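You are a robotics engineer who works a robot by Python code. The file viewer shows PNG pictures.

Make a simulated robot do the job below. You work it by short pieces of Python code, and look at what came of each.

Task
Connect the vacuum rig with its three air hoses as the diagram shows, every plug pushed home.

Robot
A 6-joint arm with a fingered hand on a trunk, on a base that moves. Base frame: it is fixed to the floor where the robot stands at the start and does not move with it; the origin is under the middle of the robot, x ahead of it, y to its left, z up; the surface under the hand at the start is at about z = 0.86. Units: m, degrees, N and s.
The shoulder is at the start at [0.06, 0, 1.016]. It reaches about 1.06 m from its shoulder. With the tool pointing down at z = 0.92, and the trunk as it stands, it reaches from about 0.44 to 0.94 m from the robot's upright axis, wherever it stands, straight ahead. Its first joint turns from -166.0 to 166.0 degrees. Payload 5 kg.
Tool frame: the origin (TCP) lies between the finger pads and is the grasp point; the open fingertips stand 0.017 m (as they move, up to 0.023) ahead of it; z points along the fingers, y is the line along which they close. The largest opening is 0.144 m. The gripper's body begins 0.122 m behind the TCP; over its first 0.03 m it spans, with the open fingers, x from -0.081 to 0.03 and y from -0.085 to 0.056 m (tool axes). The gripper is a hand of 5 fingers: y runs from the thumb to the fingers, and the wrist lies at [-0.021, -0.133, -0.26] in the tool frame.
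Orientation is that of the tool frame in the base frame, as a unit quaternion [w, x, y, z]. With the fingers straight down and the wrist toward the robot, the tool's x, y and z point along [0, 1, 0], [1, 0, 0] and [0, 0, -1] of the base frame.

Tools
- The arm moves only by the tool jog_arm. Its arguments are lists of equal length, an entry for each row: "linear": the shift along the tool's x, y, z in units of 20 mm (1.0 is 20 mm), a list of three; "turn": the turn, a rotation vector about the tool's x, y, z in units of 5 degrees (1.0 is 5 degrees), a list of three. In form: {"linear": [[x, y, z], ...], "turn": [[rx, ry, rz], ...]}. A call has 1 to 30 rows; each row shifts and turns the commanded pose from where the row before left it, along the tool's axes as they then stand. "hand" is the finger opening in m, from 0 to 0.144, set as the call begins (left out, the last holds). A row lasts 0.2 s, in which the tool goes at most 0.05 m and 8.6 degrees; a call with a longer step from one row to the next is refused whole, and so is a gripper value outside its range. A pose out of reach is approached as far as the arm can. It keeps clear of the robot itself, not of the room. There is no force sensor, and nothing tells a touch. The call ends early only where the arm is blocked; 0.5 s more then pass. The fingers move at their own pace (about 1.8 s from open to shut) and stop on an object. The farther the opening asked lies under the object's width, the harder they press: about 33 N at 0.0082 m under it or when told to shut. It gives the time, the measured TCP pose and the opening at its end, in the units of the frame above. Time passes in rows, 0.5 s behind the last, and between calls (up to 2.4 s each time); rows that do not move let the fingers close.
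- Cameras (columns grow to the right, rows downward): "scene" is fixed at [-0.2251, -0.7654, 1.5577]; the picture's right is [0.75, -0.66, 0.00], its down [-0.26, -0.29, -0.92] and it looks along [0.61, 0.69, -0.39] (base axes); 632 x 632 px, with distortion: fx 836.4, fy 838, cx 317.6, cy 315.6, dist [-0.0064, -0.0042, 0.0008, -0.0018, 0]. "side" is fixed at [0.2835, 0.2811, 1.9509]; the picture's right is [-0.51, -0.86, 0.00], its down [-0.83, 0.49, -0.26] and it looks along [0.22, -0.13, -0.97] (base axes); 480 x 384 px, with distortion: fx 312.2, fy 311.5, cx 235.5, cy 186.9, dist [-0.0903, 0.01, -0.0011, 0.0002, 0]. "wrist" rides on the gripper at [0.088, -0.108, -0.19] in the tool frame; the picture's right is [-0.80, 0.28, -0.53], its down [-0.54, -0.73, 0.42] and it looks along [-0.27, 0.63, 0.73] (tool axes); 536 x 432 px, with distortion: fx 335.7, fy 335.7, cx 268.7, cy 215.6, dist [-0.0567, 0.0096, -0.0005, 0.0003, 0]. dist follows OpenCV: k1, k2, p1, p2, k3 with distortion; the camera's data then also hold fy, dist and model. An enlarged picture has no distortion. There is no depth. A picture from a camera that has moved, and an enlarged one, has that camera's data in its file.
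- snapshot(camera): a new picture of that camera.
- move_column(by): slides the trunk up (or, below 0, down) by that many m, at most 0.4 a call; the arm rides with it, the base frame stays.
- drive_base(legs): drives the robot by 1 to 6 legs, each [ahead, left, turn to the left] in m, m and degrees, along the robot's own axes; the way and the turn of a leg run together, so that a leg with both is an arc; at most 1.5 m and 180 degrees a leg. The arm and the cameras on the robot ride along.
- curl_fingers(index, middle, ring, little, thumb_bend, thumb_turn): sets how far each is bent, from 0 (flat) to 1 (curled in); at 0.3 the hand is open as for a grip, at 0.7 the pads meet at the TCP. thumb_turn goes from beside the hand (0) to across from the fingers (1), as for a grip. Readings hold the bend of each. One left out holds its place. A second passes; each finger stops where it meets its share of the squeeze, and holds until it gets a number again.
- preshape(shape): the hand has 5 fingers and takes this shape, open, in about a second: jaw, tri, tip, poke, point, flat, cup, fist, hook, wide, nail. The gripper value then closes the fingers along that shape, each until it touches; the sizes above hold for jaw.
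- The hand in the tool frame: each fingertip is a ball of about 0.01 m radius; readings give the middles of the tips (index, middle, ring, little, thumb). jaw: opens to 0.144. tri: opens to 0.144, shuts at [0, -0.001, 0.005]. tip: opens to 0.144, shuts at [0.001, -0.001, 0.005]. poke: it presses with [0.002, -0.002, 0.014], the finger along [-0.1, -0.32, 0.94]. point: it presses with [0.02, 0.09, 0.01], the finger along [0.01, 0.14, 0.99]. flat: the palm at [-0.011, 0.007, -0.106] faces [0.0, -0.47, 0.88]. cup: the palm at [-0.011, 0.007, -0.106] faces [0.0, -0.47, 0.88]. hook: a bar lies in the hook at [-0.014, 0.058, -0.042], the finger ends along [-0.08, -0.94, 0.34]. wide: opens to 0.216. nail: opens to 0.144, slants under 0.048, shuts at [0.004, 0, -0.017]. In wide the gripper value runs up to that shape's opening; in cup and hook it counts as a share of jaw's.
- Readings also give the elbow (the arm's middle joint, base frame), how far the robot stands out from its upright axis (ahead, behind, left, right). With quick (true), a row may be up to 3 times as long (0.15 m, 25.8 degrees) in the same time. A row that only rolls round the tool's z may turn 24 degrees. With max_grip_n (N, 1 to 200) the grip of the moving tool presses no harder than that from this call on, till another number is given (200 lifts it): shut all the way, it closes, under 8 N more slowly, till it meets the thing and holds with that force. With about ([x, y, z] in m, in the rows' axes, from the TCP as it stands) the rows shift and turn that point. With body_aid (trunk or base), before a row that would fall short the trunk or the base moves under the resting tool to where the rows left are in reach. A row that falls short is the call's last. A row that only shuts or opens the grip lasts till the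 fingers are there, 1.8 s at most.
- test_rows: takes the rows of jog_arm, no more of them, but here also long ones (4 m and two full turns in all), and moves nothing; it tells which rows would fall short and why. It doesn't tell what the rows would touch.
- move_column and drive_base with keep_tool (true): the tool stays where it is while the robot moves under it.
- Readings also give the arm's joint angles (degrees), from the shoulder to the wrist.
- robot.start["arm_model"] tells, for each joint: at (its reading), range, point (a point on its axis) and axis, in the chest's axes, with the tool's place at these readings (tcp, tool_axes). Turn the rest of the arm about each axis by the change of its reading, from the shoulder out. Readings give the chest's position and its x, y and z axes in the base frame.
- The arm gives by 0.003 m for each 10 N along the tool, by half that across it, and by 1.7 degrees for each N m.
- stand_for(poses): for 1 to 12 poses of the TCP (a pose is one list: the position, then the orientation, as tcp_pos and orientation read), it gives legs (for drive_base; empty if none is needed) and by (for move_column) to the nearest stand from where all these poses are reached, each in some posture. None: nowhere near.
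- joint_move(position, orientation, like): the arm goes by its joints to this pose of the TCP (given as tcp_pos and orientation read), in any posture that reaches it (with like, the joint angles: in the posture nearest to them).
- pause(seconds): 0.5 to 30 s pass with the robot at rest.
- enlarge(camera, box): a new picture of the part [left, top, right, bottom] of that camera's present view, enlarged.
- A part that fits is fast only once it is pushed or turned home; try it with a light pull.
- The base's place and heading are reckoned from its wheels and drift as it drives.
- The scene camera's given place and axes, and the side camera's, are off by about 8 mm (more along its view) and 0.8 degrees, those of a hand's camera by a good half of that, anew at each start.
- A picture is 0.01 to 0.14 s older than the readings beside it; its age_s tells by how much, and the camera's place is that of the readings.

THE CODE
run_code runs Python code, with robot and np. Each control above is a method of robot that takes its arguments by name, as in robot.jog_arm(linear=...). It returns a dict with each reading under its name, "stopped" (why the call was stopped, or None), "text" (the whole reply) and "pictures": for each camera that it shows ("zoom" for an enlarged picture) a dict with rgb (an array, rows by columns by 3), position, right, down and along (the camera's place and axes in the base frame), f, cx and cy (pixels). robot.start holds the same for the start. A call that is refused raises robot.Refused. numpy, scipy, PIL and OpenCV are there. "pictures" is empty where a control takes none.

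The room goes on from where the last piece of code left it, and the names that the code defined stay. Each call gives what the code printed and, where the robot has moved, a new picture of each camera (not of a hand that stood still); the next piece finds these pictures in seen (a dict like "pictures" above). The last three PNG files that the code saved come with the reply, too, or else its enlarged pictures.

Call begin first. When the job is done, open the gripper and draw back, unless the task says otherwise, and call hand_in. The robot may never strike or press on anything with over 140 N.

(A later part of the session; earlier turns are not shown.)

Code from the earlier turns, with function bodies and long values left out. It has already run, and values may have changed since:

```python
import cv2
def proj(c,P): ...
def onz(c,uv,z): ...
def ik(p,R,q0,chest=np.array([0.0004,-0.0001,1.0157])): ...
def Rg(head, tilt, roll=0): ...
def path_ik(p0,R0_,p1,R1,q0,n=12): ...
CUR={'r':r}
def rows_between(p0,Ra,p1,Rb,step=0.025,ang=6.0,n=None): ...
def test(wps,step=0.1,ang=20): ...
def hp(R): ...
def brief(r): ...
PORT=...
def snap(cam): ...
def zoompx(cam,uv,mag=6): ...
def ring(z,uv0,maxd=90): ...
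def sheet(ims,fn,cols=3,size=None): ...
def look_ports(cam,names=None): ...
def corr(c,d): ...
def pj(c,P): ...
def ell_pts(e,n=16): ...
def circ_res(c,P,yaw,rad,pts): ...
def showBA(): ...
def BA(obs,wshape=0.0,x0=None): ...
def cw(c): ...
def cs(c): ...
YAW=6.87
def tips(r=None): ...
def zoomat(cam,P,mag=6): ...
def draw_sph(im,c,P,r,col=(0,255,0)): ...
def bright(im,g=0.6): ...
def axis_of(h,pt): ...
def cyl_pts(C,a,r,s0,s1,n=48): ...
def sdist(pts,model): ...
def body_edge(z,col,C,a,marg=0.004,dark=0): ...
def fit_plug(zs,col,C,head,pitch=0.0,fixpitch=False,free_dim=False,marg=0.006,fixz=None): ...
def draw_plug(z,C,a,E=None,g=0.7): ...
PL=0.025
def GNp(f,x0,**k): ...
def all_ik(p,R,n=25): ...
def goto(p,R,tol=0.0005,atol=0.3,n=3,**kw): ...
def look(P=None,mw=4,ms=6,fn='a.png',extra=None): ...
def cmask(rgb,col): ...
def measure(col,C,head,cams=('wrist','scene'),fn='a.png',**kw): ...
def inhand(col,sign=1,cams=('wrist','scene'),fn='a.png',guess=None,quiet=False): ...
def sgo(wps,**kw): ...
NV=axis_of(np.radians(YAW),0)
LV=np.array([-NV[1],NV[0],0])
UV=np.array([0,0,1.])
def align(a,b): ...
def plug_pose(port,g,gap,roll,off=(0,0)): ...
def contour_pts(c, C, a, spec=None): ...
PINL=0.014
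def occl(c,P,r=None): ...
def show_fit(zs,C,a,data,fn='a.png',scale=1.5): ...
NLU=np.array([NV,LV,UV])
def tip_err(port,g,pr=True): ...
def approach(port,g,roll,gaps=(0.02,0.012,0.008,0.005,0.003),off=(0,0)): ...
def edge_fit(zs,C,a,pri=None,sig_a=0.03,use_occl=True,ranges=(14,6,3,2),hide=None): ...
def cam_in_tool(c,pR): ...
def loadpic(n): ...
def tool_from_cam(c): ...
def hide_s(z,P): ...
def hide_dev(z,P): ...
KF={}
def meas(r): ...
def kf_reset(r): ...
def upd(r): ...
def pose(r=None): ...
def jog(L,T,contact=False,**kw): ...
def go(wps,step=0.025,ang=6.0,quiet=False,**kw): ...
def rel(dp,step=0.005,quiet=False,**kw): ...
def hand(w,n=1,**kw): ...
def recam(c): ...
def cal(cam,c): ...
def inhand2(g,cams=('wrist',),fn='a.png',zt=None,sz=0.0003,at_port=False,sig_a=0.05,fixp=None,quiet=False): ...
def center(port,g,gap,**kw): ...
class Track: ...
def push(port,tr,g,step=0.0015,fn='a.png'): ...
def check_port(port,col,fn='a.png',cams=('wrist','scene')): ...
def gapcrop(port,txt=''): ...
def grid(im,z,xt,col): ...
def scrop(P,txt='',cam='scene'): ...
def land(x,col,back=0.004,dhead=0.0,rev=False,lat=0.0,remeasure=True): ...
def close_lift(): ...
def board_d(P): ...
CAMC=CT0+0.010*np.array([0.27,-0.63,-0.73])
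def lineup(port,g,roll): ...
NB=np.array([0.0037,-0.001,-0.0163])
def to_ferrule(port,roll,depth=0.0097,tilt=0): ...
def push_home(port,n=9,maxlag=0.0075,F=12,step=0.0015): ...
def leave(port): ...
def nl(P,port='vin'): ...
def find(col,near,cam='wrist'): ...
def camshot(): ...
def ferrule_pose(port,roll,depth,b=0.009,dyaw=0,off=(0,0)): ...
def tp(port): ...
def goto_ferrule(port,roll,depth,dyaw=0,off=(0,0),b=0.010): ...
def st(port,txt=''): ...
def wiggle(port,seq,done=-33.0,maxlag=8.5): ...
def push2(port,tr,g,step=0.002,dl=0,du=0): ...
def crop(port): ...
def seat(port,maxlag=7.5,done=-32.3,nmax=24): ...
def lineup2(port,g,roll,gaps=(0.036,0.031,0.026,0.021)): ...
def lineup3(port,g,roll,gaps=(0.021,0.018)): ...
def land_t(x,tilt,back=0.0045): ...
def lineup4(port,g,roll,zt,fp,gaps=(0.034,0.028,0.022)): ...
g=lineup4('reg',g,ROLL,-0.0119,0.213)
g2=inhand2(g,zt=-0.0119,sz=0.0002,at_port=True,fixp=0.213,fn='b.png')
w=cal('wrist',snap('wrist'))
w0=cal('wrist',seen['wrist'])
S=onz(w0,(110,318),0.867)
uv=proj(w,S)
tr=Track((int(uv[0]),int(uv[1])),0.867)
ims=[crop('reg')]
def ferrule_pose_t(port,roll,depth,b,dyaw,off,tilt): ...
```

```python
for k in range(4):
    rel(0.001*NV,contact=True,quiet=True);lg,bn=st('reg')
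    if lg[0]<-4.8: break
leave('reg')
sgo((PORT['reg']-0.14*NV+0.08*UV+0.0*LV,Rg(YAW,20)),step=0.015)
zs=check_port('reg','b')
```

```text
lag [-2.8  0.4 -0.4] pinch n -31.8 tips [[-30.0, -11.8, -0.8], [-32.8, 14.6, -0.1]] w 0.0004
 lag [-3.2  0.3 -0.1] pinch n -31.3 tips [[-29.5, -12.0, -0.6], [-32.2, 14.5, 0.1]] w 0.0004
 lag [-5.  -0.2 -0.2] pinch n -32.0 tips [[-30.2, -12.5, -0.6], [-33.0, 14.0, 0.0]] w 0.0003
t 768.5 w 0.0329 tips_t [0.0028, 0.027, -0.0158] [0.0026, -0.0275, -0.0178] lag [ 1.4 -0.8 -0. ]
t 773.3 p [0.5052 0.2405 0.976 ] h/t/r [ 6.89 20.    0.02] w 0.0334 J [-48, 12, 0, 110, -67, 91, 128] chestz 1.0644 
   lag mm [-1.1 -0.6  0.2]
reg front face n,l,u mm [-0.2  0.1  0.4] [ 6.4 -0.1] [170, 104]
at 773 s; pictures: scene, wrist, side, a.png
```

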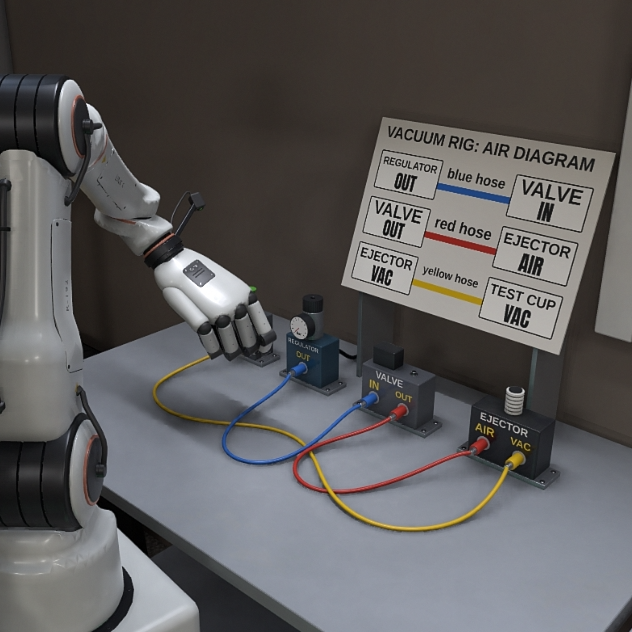

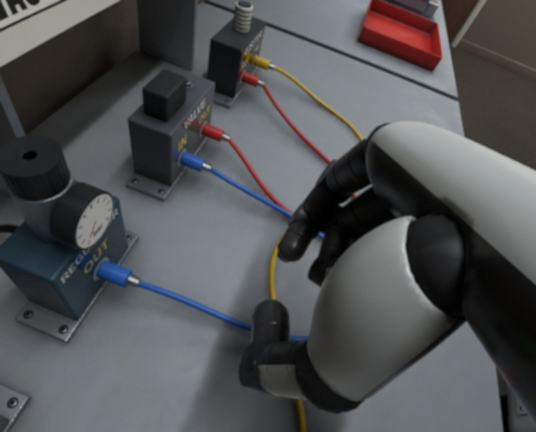

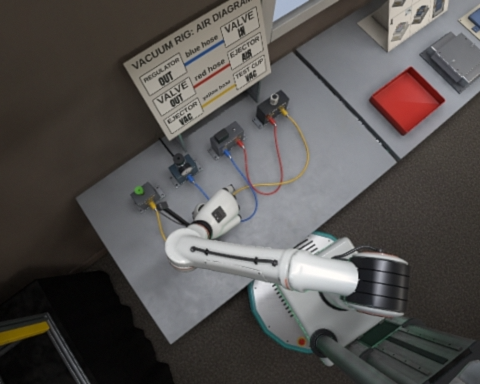

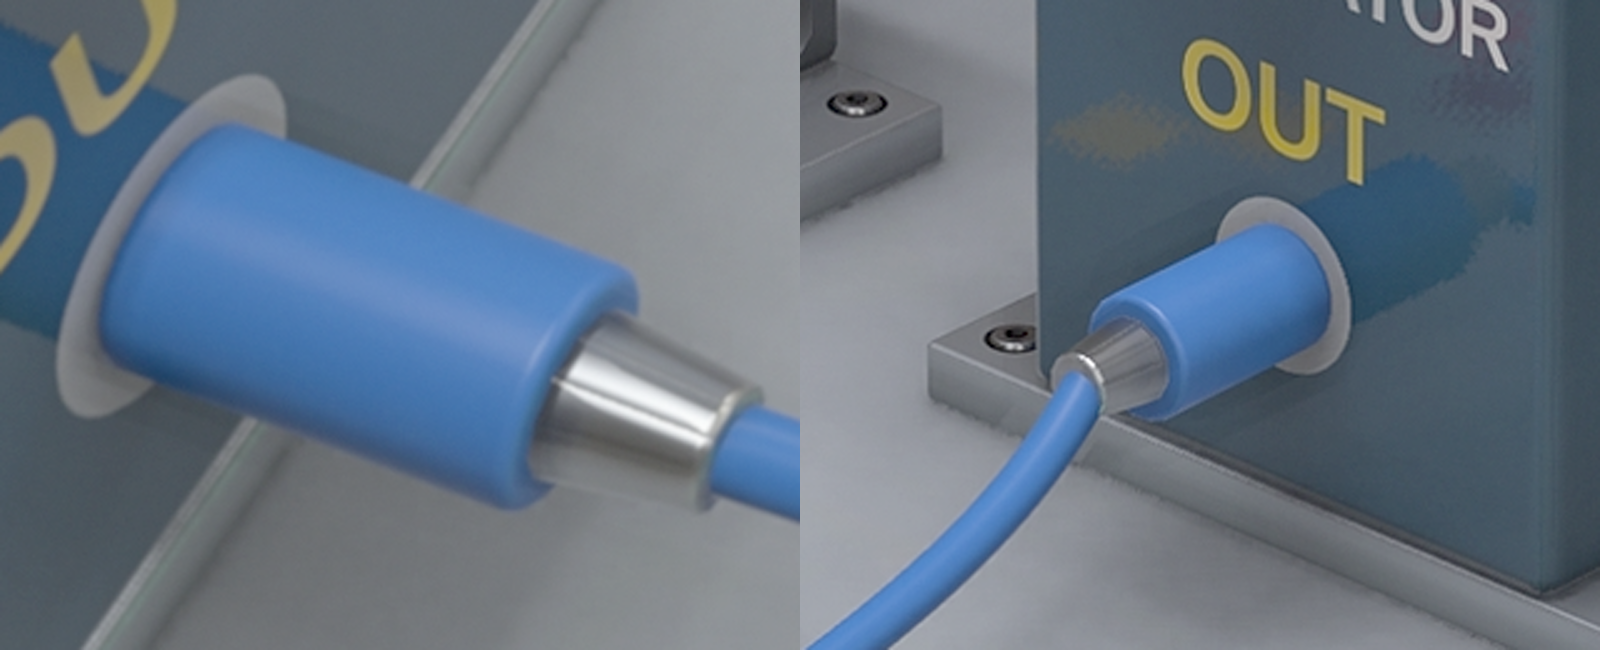

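```python
def edge_view(port,n=-0.003,u=0.035,roll=0):
    R=Rg(YAW,0,roll);p=PORT[port]+u*UV-0.0*LV;c=p+R@CAMC;p=p+NV*(n-(c-PORT[port])@NV)
    return p,R
def edge_shot(port,fac=6):
    z=zoomat('wrist',PORT[port]-0.012*NV,fac);c=pj(z,PORT[port]-0.012*NV)[0]
    d=pj(z,PORT[port])[0]-pj(z,PORT[port]-0.03*NV)[0];ang=np.degrees(np.arctan2(d[1],d[0]))
    M=cv2.getRotationMatrix2D((float(c[0]),float(c[1])),ang,2.2);M[:,2]+=np.array([300,230])-c
    im=cv2.warpAffine(bright(z['rgb'],0.55),M,(600,460),flags=cv2.INTER_CUBIC);cv2.putText(im,port,(8,28),0,0.9,(0,255,0),2);return im
IM={}
for port in ('reg','vin','vout','air','vac'):
    sgo(edge_view(port),step=0.015,quiet=True);IM[port]=edge_shot(port)
sheet(list(IM.values()),'a.png',3)
```

```text
at 783 s; pictures: scene, wrist, side, a.png
```

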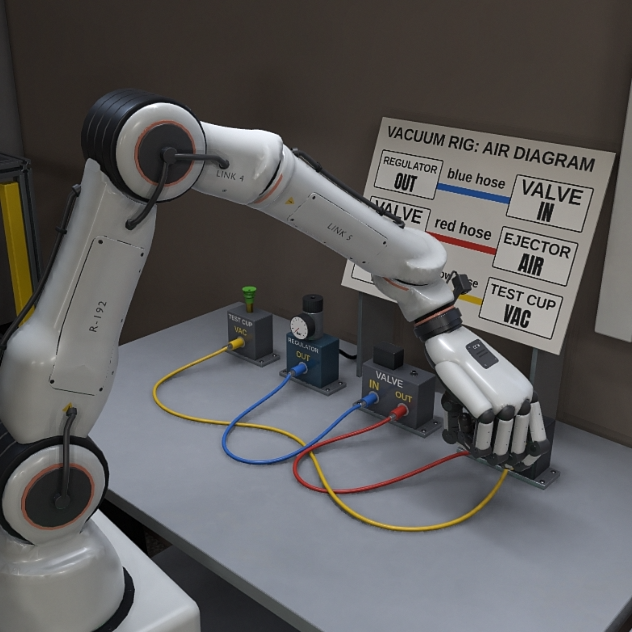

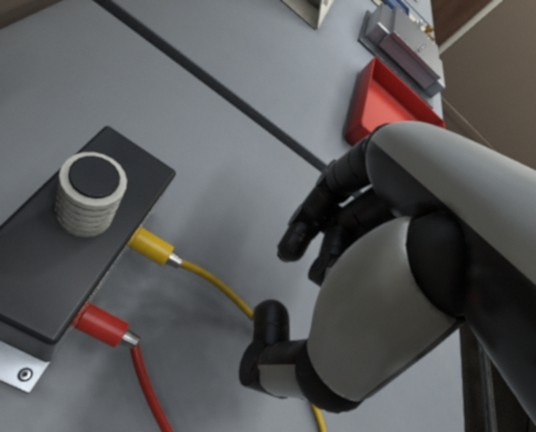

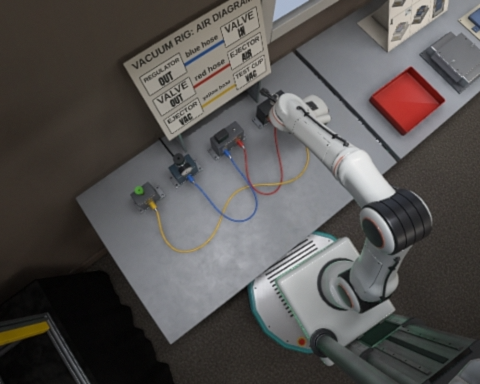

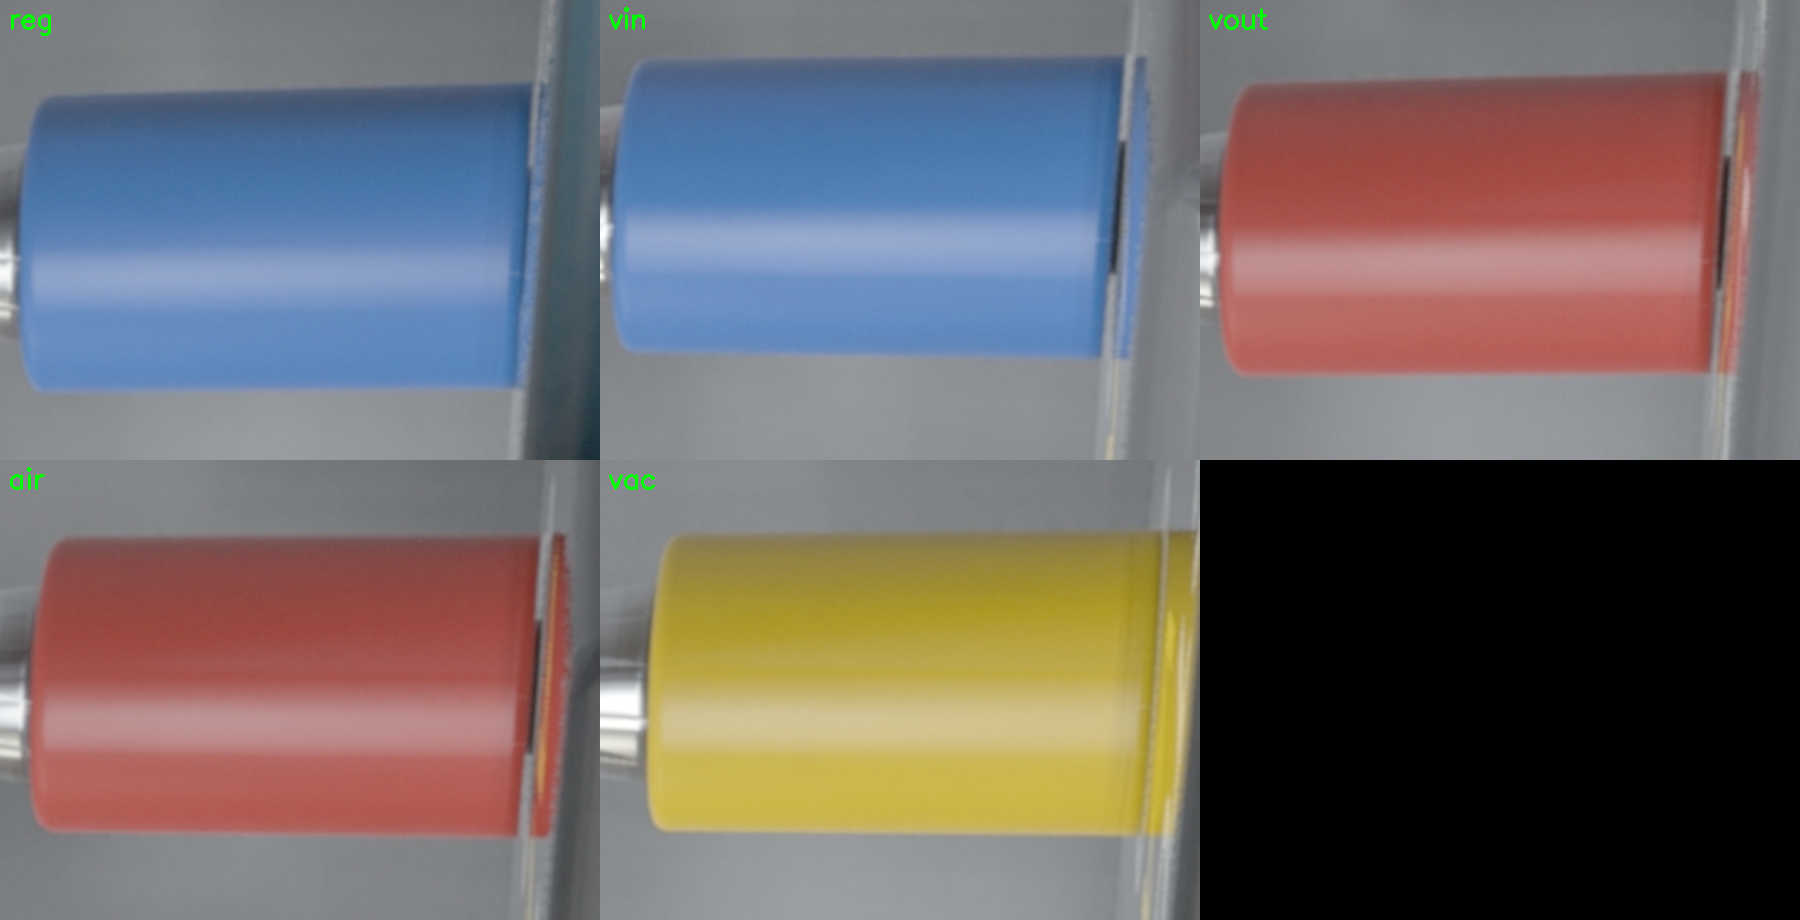

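```python
def goto_ferrule_t(port,roll,depth,dyaw,off,tilt,b=0.010):
    p,R=ferrule_pose_t(port,roll,depth,b,dyaw,off,tilt)
    hand(0.026,n=2,max_grip_n=5)
    sgo([(p-0.04*NV+0.045*UV,R),(p+0.03*UV-0.005*NV,R)],step=0.012,quiet=True)
    go([(p+0.015*UV,R)],step=0.006,quiet=True);go([(p+0.006*UV,R)],step=0.005,quiet=True);go((p,R),step=0.004,quiet=True)
    print('cam n',((p+R@CAMC-PORT[port])@NV*1000).round(1))
def shot(port,txt):
    im=edge_shot(port)[60:400,250:600].copy();cv2.putText(im,txt,(5,25),0,0.6,(0,255,0),2);return im
goto_ferrule_t('air',-6,0.0136,-4,(-0.001,0.0),16,b=0.0105)
ims=[shot('air','open')]
hand(0.0,n=4,max_grip_n=8);hand(0.0,n=2,max_grip_n=12);lg,bn=st('air');ims.append(shot('air','pinched %.1f'%lg[0]))
for k in range(2):
    rel(-0.001*NV,contact=True,quiet=True);lg,bn=st('air');ims.append(shot('air','pull %.1f'%lg[0]))
sheet(ims,'a.png',4)
```

```text
t 784.4 w 0.0271 tips_t [0.0034, 0.0227, -0.0153] [0.003, -0.0251, -0.0178] lag [-0.4 -0.3 -0.4]
cam n 6.1
t 791.6 w 0.0018 tips_t [0.0051, 0.0086, -0.016] [0.0027, -0.0156, -0.0172] lag [ 0.1 -1.1 -0.2]
t 792.1 w 0.0016 tips_t [0.0061, 0.009, -0.0154] [0.0024, -0.0157, -0.0185] lag [-0.5 -0.7  0.8]
 lag [-0.6 -0.6  0.8] pinch n -36.4 tips [[-34.6, -12.2, 1.4], [-37.2, 12.9, 0.8]] w 0.0016
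 lag [ 0.2 -0.6 -0. ] pinch n -36.6 tips [[-35.6, -11.4, 1.2], [-37.4, 12.9, -0.1]] w 0.0016
 lag [ 1.2 -0.6 -0.3] pinch n -36.6 tips [[-35.6, -11.4, 1.0], [-37.4, 12.9, -0.3]] w 0.0016
at 793 s; pictures: scene, wrist, side, a.png
```

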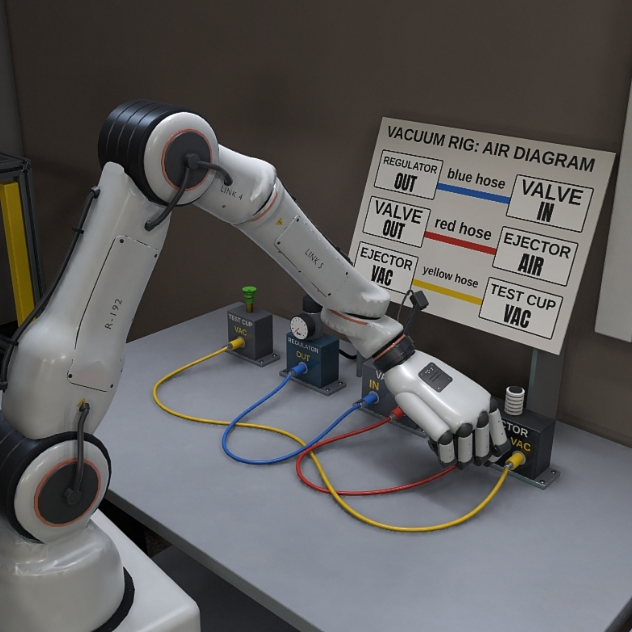

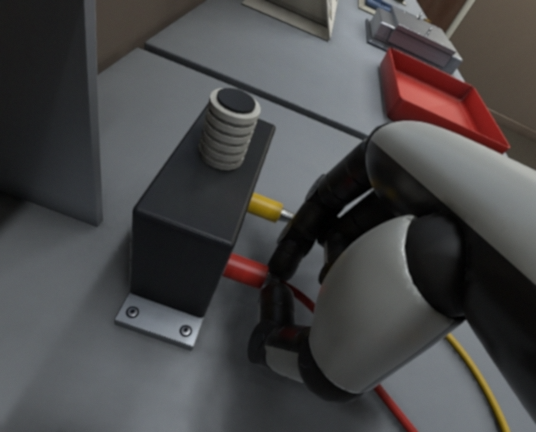

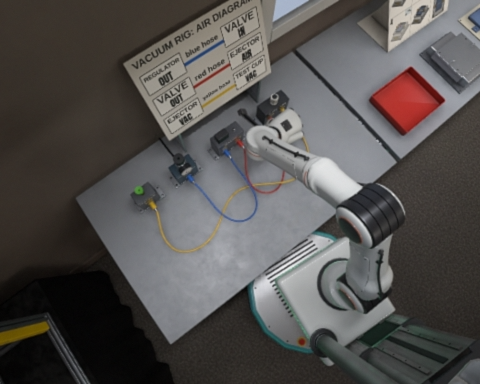

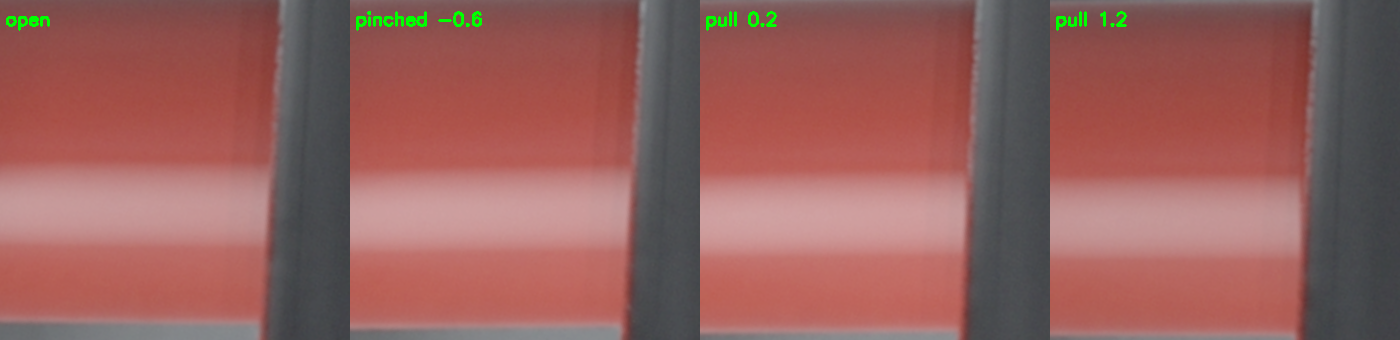

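```python
rel(0.0013*NV,contact=True,quiet=True)
hand(0.02,n=2,max_grip_n=5)
go(ferrule_pose_t('air',-6,0.0136,0.0105,-4,(-0.001,0.0),19.5),step=0.003,ang=1.5,quiet=True)
p,R=pose();print('cam n',((p+R@CAMC-PORT['air'])@NV*1000).round(1))
ims=[shot('air','open')]
hand(0.0,n=4,max_grip_n=8);hand(0.0,n=2,max_grip_n=12);lg,bn=st('air');ims.append(shot('air','pinched %.1f'%lg[0]))
for k in range(3):
    rel(-0.0009*NV,contact=True,quiet=True);lg,bn=st('air');ims.append(shot('air','pull %.1f'%lg[0]))
sheet(ims,'a.png',5)
```

```text
t 794.8 w 0.0205 tips_t [0.0047, 0.0205, -0.0156] [0.0025, -0.0222, -0.0176] lag [ 0.2 -0.5 -0.6]
cam n -6.4
t 797.7 w 0.0024 tips_t [0.0042, 0.0099, -0.0163] [0.0031, -0.0142, -0.0183] lag [-0.6 -0.4 -0.5]
t 798.3 w 0.002 tips_t [0.0042, 0.0099, -0.0163] [0.0028, -0.0138, -0.0178] lag [-0.8 -0.4 -0.5]
 lag [-0.8 -0.3 -0.5] pinch n -36.9 tips [[-37.2, -12.2, 0.8], [-37.4, 11.6, -0.8]] w 0.002
 lag [ 0.1  0.1 -0. ] pinch n -36.9 tips [[-37.2, -11.7, 1.2], [-37.4, 12.0, -0.3]] w 0.002
 lag [0.6 0.  0.1] pinch n -37.2 tips [[-37.5, -11.8, 1.3], [-37.7, 11.9, -0.2]] w 0.0019
 lag [ 0.7  0.9 -0.3] pinch n -38.1 tips [[-38.3, -10.9, 1.0], [-38.5, 12.8, -0.6]] w 0.0019
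at 800 s; pictures: scene, wrist, side, a.png
```

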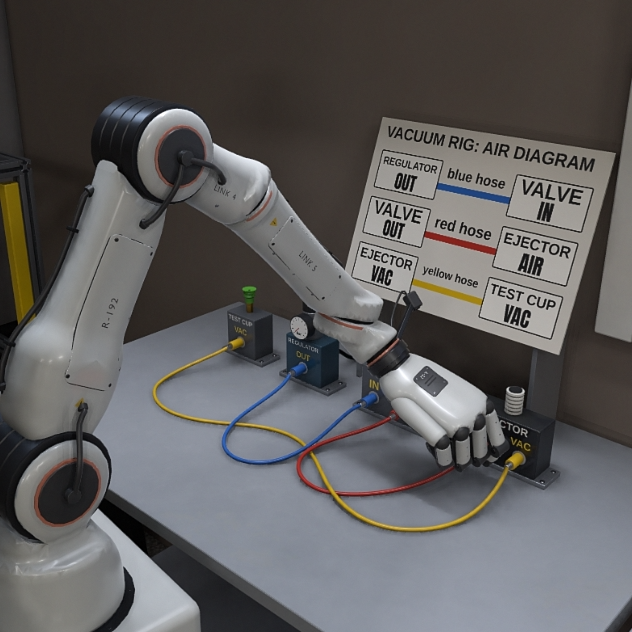

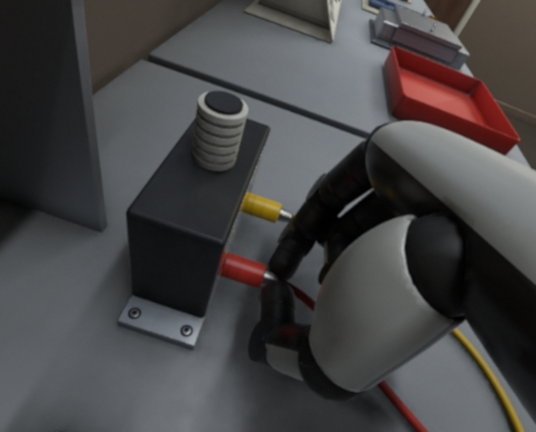

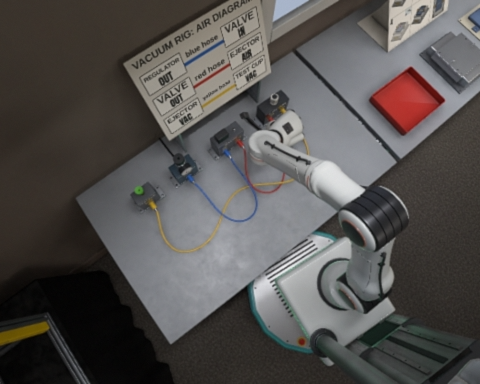

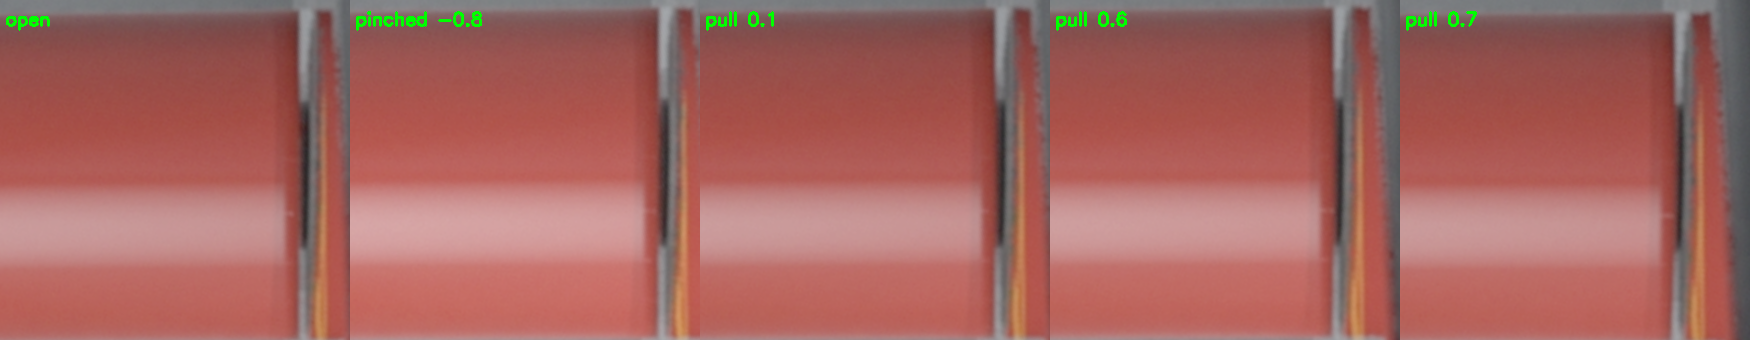

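```python
ims=[]
for k in range(10):
    rel((0.0015 if k<4 else 0.001)*NV,contact=True,quiet=True);lg,bn=st('air');ims.append(shot('air','push %.1f'%lg[0]))
    if lg[0]<-5.0: break
sheet(ims,'a.png',5)
```

```text
lag [ 0.   0.5 -0.4] pinch n -37.3 tips [[-37.5, -11.3, 0.8], [-37.7, 12.4, -0.7]] w 0.0019
 lag [-1.2  0.3 -0.4] pinch n -36.9 tips [[-37.2, -11.6, 0.8], [-37.4, 12.2, -0.8]] w 0.0019
 lag [-2.4 -0.   0.1] pinch n -36.7 tips [[-37.0, -11.8, 1.3], [-37.2, 11.9, -0.2]] w 0.0019
 lag [-3.4  0.5  0.1] pinch n -36.1 tips [[-36.4, -11.3, 1.3], [-36.6, 12.4, -0.2]] w 0.002
 lag [-4.2  0.4 -0.5] pinch n -35.9 tips [[-36.2, -11.5, 0.7], [-38.4, 12.9, -1.3]] w 0.002
 lag [-5.1  0.2 -0.6] pinch n -35.9 tips [[-36.1, -11.6, 0.7], [-38.3, 12.7, -1.3]] w 0.002
at 802 s; pictures: scene, wrist, side, a.png
```

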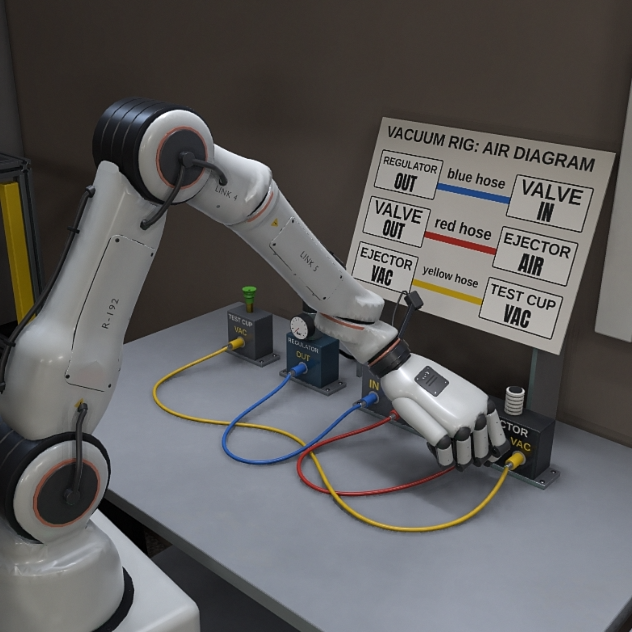

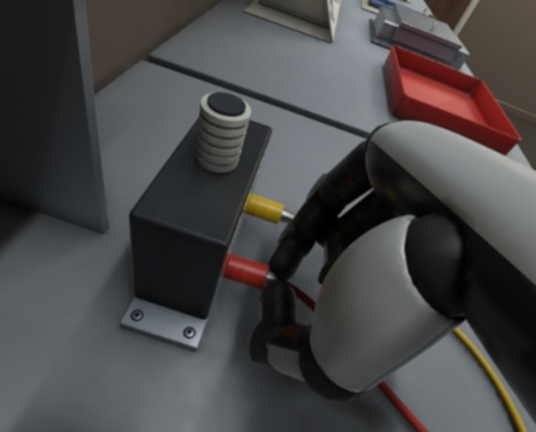

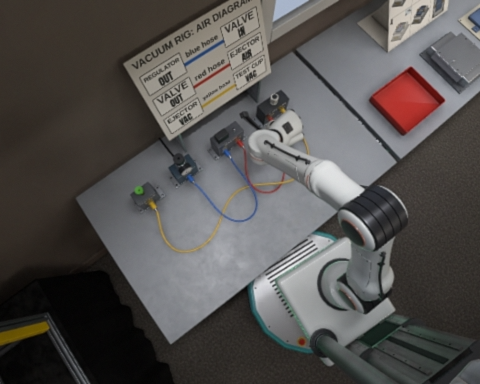

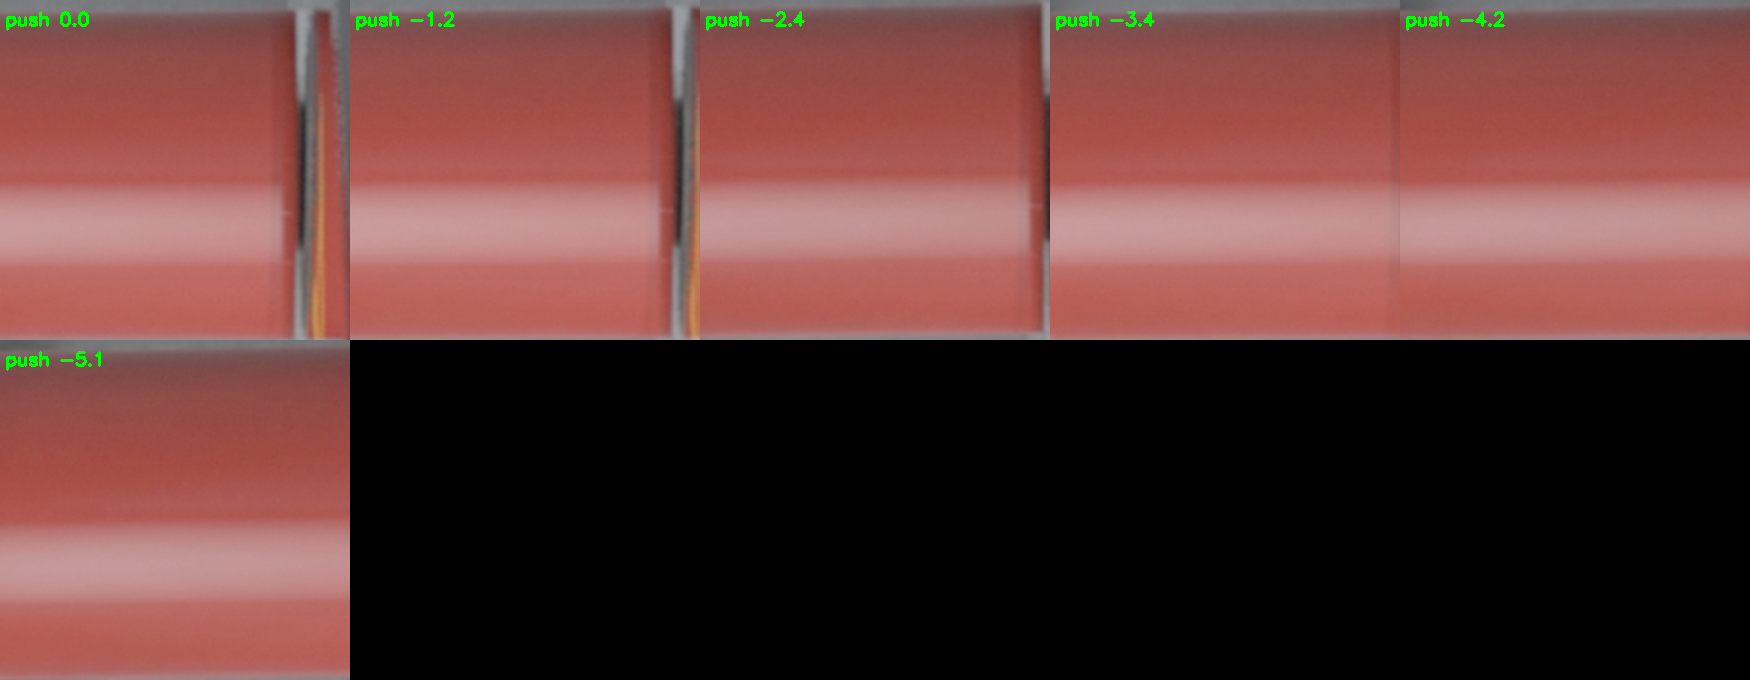

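```python
def shot(port,txt):
    Q=PORT[port]-0.008*NV-KF['lag']
    z=zoomat('wrist',Q,6);c=pj(z,Q)[0]
    d=pj(z,Q+0.01*NV)[0]-pj(z,Q-0.02*NV)[0];ang=np.degrees(np.arctan2(d[1],d[0]))
    M=cv2.getRotationMatrix2D((float(c[0]),float(c[1])),ang,2.0);M[:,2]+=np.array([200,190])-c
    im=cv2.warpAffine(bright(z['rgb'],0.55),M,(460,380),flags=cv2.INTER_CUBIC);cv2.putText(im,port+' '+txt,(8,28),0,0.7,(0,255,0),2);return im
ims=[shot('air','loaded')]
zs=look(PORT['air']-0.025*NV,5,6,fn='b.png')
sheet(ims,'a.png',1)
```

```text
at 802 s; pictures: b.png, a.png
```

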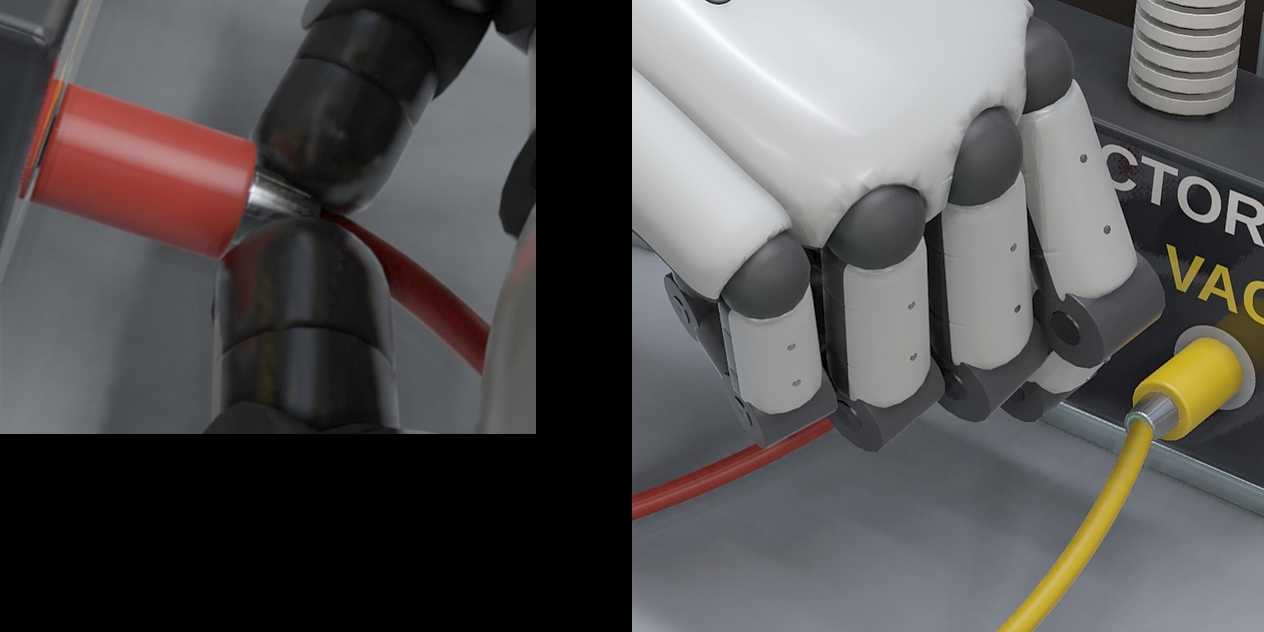

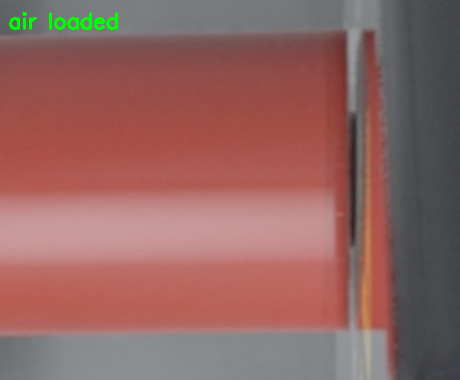

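```python
rel(-0.0045*NV,contact=True,quiet=True);st('air')
def big(port):
    Q=PORT[port]-0.010*NV-KF['lag'];z=zoomat('wrist',Q,6);c=pj(z,Q)[0]
    d=pj(z,Q+0.01*NV)[0]-pj(z,Q-0.02*NV)[0];ang=np.degrees(np.arctan2(d[1],d[0]))
    M=cv2.getRotationMatrix2D((float(c[0]),float(c[1])),ang,1.0);M[:,2]+=np.array([160,200])-c
    return cv2.warpAffine(bright(z['rgb'],0.55),M,(380,400),flags=cv2.INTER_CUBIC)
def tilt_of(im,col):
    f=cv2.GaussianBlur(im.astype(np.float32),(0,0),1.0);v=f[...,0]-f[...,1] if col=='r' else f[...,2]-f[...,0]
    xs=np.arange(80,225,3);top=[];bot=[]
    for x in xs:
        gcol=np.gradient(v[:,x-1:x+2].mean(1))
        def pk(s,a,b):
            k=a+np.argmax(s[a:b]);w=np.clip(s[k-3:k+4],0,None)**2;return (w*np.arange(k-3,k+4)).sum()/w.sum()
        top.append(pk(gcol,100,150));bot.append(pk(-gcol,250,300))
    m=np.polyfit(xs,(np.array(top)+np.array(bot))/2,1)
    gr=f.mean(2);ys=np.r_[np.arange(20,95,3),np.arange(305,385,3)];ex=[]
    for y in ys:
        s=-np.gradient(gr[y-1:y+2].mean(0));k=235+np.argmax(s[235:310]);w=np.clip(s[k-2:k+3],0,None)**2;ex.append((w*np.arange(k-2,k+3)).sum()/w.sum())
    e=np.polyfit(ys,ex,1)
    return np.degrees(np.arctan(m[0])+np.arctan(e[0])),np.std(ex-np.polyval(e,ys))
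ims=[]
for d in [(0,0,0),(0,-1.2,1.0),(0,-0.6,0.6),(0,1.8,-1.6),(0,1.2,-1.0),(0,0.6,-0.6),(0,-1.8,1.6)]:
    rel(NLU.T@np.array(d)/1000,contact=True,quiet=True);lg,bn=st('air',str(d));im=big('air');print('   tilt',np.round(tilt_of(im,'r'),2));cv2.putText(im,str(lg.round(1)),(5,20),0,0.6,(0,255,0),2);ims.append(im)
sheet(ims,'a.png',4)
```

```text
lag [-1.   0.5 -0.6] pinch n -36.3 tips [[-36.5, -11.3, 0.7], [-36.9, 12.5, -0.4]] w 0.0017
(0, 0, 0) lag [-1.   0.4 -0.5] pinch n -36.3 tips [[-36.6, -11.4, 0.7], [-36.9, 12.4, -0.3]] w 0.0017
   tilt [0.92 1.  ]
(0, -1.2, 1.0) lag [-1.2  0.9 -0.7] pinch n -36.5 tips [[-36.8, -12.1, 1.5], [-37.1, 11.7, 0.5]] w 0.0017
   tilt [-0.75  1.03]
(0, -0.6, 0.6) lag [-1.3  1.1 -0.9] pinch n -36.6 tips [[-36.8, -12.6, 2.0], [-37.2, 11.2, 0.9]] w 0.0017
   tilt [-1.21  1.03]
(0, 1.8, -1.6) lag [-1.   0.2  0.3] pinch n -36.3 tips [[-36.6, -11.7, 1.5], [-37.0, 12.1, 0.5]] w 0.0021
   tilt [0.45 0.9 ]
(0, 1.2, -1.0) lag [-0.8  0.4  0.6] pinch n -36.1 tips [[-36.4, -10.3, 0.8], [-36.8, 13.5, -0.2]] w 0.0021
   tilt [2.17 0.99]
(0, 0.6, -0.6) lag [-0.8 -0.2  1.2] pinch n -36.1 tips [[-36.4, -10.2, 0.8], [-36.7, 13.6, -0.3]] w 0.0021
   tilt [2.12 0.92]
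(0, -1.8, 1.6) lag [-1.1  1.4 -0.3] pinch n -36.3 tips [[-36.6, -10.4, 0.9], [-37.0, 13.4, -0.1]] w 0.0021
   tilt [2.15 0.91]
at 806 s; pictures: scene, wrist, side, a.png
```

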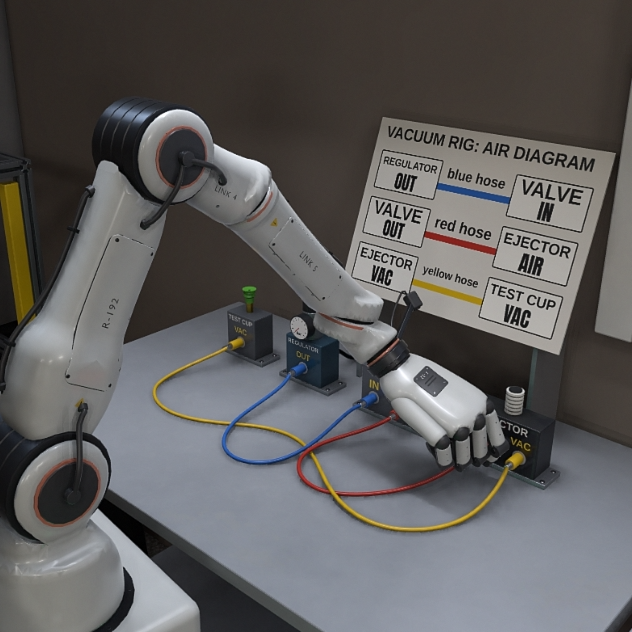

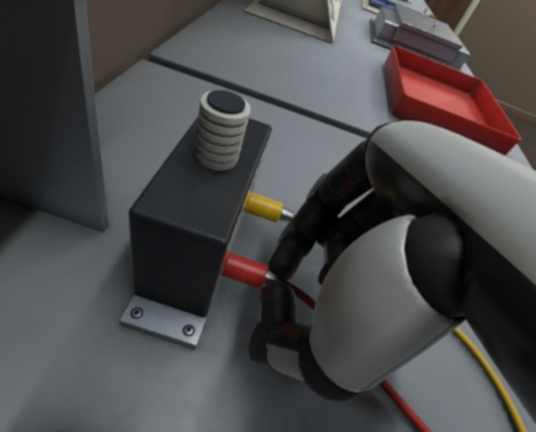

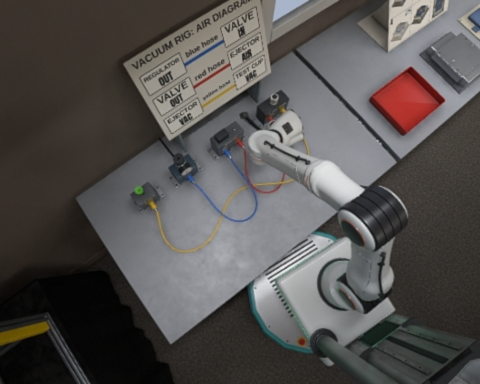

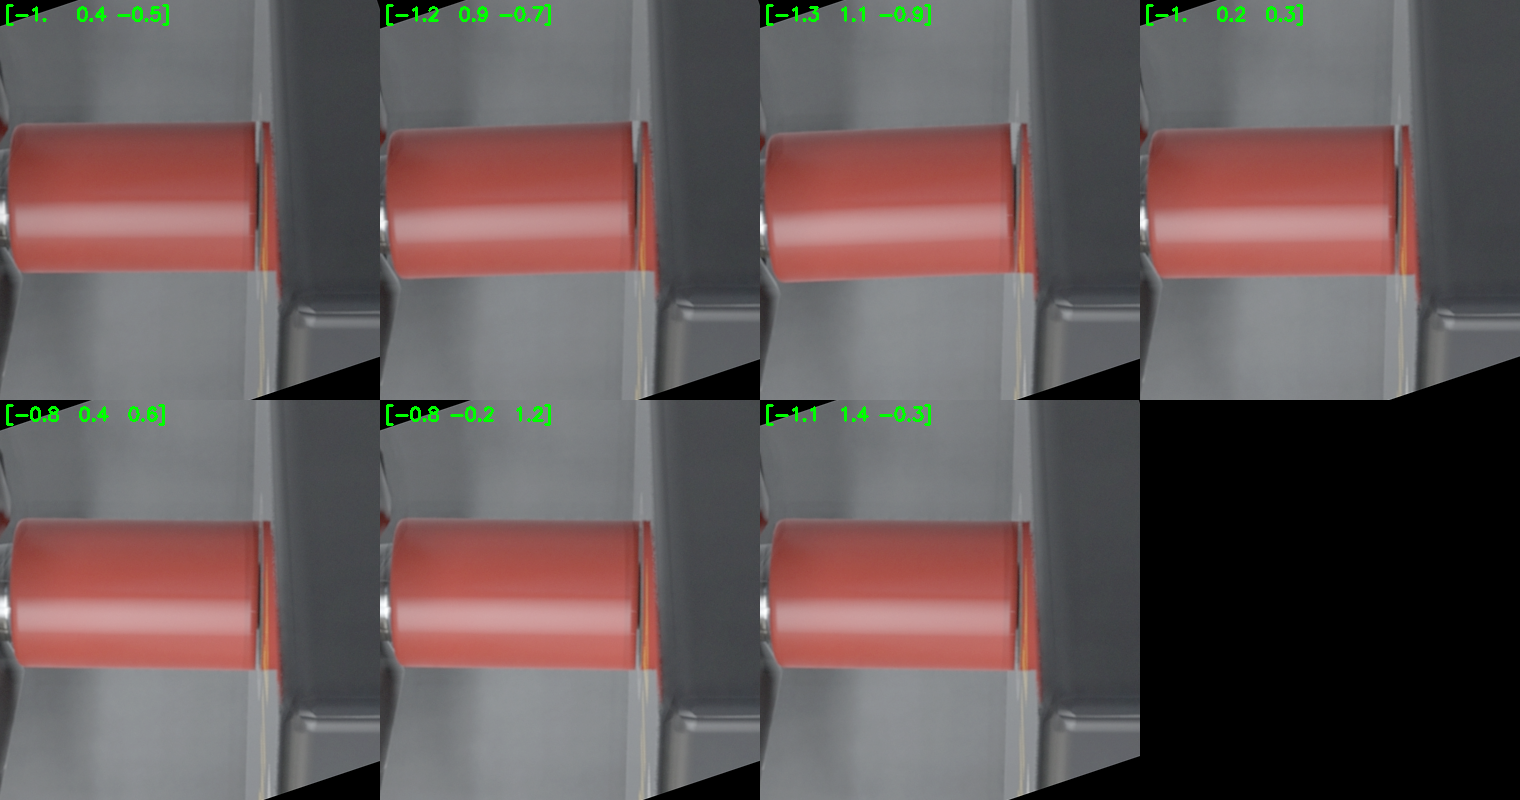

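```python
hand(0.026,n=3,max_grip_n=5)
R=Rg(YAW-2,19.5,-6);PB=np.array([0.0037,-0.001,-0.0135])
p=PORT['air']-0.0175*NV-0.0003*UV-0.0003*LV-R@PB
p0,R0=pose()
for f in (0.33,0.66,1.0): go((p0+(p-p0)*f,R),step=0.004,ang=1.5,quiet=True)
p,R=pose();print('cam n',((p+R@CAMC-PORT['air'])@NV*1000).round(1),tp('air'))
zs=look(PORT['air']-0.02*NV,4,6)
```

```text
t 807.4 w 0.0268 tips_t [0.0031, 0.0246, -0.016] [0.0034, -0.0239, -0.0182] lag [-0.8  0.8 -1.1]
cam n 7.2 [[-19.2, -24.0, 4.1], [-17.9, 24.5, 1.1]]
at 810 s; pictures: scene, wrist, side, a.png
```

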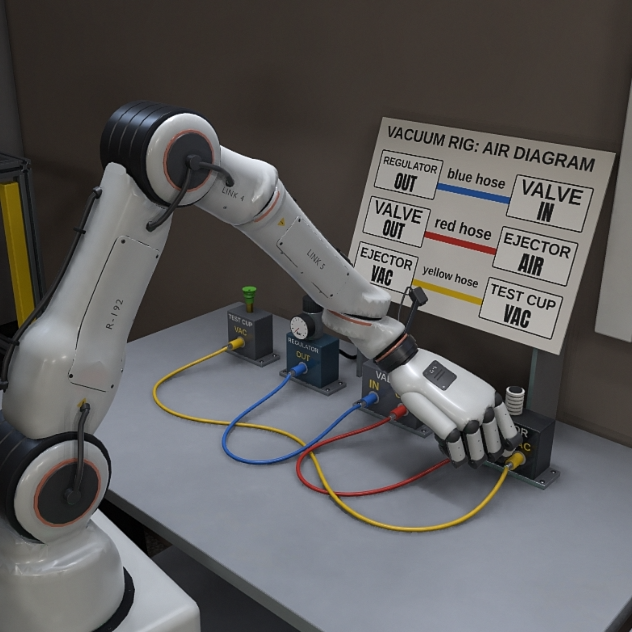

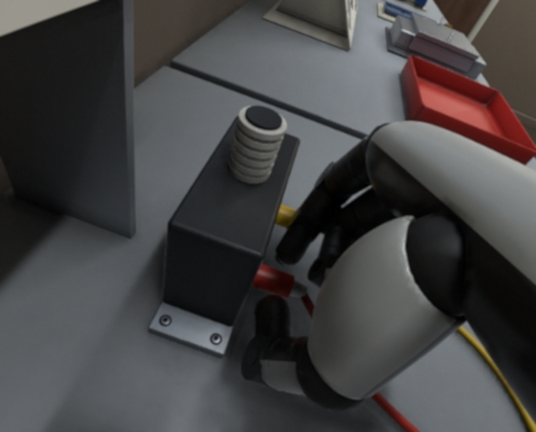

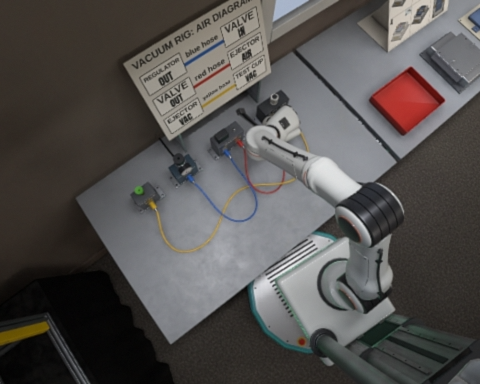

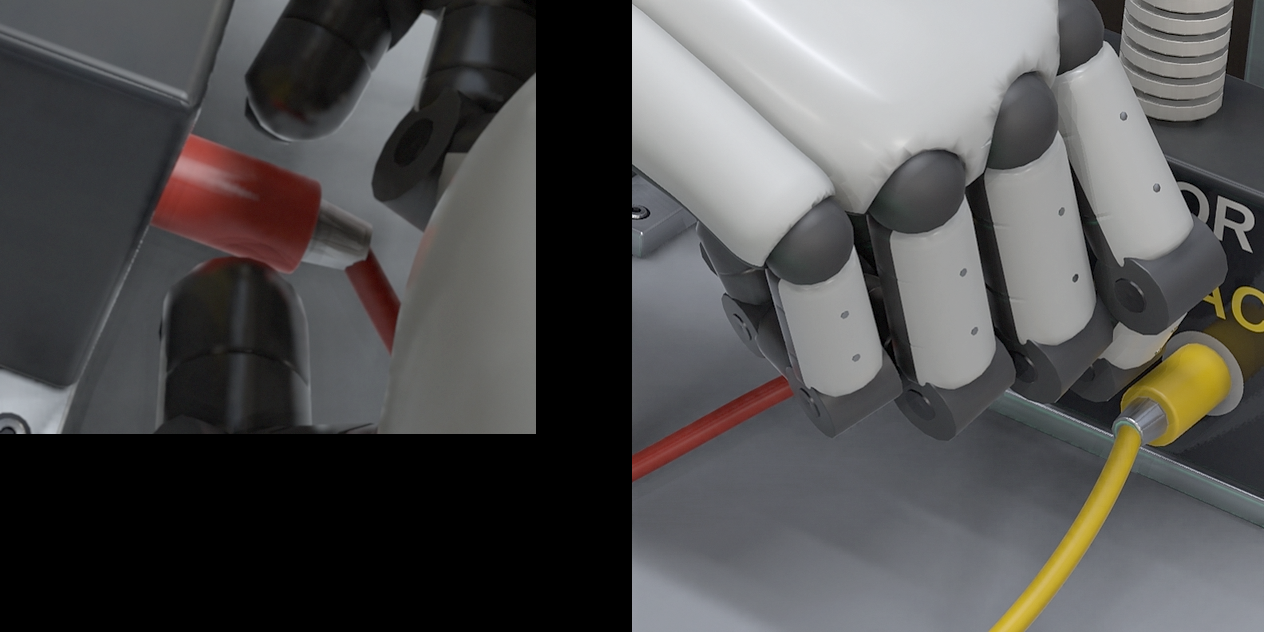

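```python
hand(0.0,n=3,max_grip_n=5);hand(0.0,n=3,max_grip_n=11)
tr=Track((166,320),0.867);p0=pose()[0];d0=tr()[0];print(d0)
def crop2():
    p,R=pose();z=zoomat('wrist',p+R@np.array([0.008,0,-0.013]),5);return bright(z['rgb'],0.5)[60:380,80:480].copy()
ims=[crop2()]
for k in range(5):
    rel(-0.001*NV,contact=True,quiet=True);d,q=tr();mv=(pose()[0]-p0)@NV*1000+d[0]-d0[0]
    print('cmd',-(k+1),'seen lag',(d-d0).round(2),'hand moved',round(mv,2),'read',(NLU@KF['lag']*1000).round(1),CUR['r']['gripper_width']);ims.append(crop2())
    if d[0]-d0[0]>2.4 or mv<-2.5: break
sheet(ims,'a.png',3)
```

```text
t 811.4 w 0.0104 tips_t [0.0056, 0.0143, -0.0162] [0.0035, -0.018, -0.0176] lag [-0.4  0.5 -0.4]
t 812.2 w 0.0089 tips_t [0.0035, 0.0131, -0.0165] [0.0035, -0.018, -0.0176] lag [-0.2  0.5 -0.3]
[ 0. -0.]
cmd -1 seen lag [0.63 0.04] hand moved -0.37 read [ 1.3 -0.5 -0. ] 0.0089
cmd -2 seen lag [1.34 0.3 ] hand moved -0.66 read [ 2.   0.3 -0.5] 0.0089
cmd -3 seen lag [1.83 0.29] hand moved -1.17 read [ 2.3  1.2 -0.9] 0.0088
cmd -4 seen lag [ 1.74 -0.32] hand moved -2.26 read [ 2.1 -0.3 -0.3] 0.0087
cmd -5 seen lag [ 1.28 -0.14] hand moved -3.72 read [ 1.1 -0.   0.2] 0.0087
at 815 s; pictures: scene, wrist, side, a.png
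```

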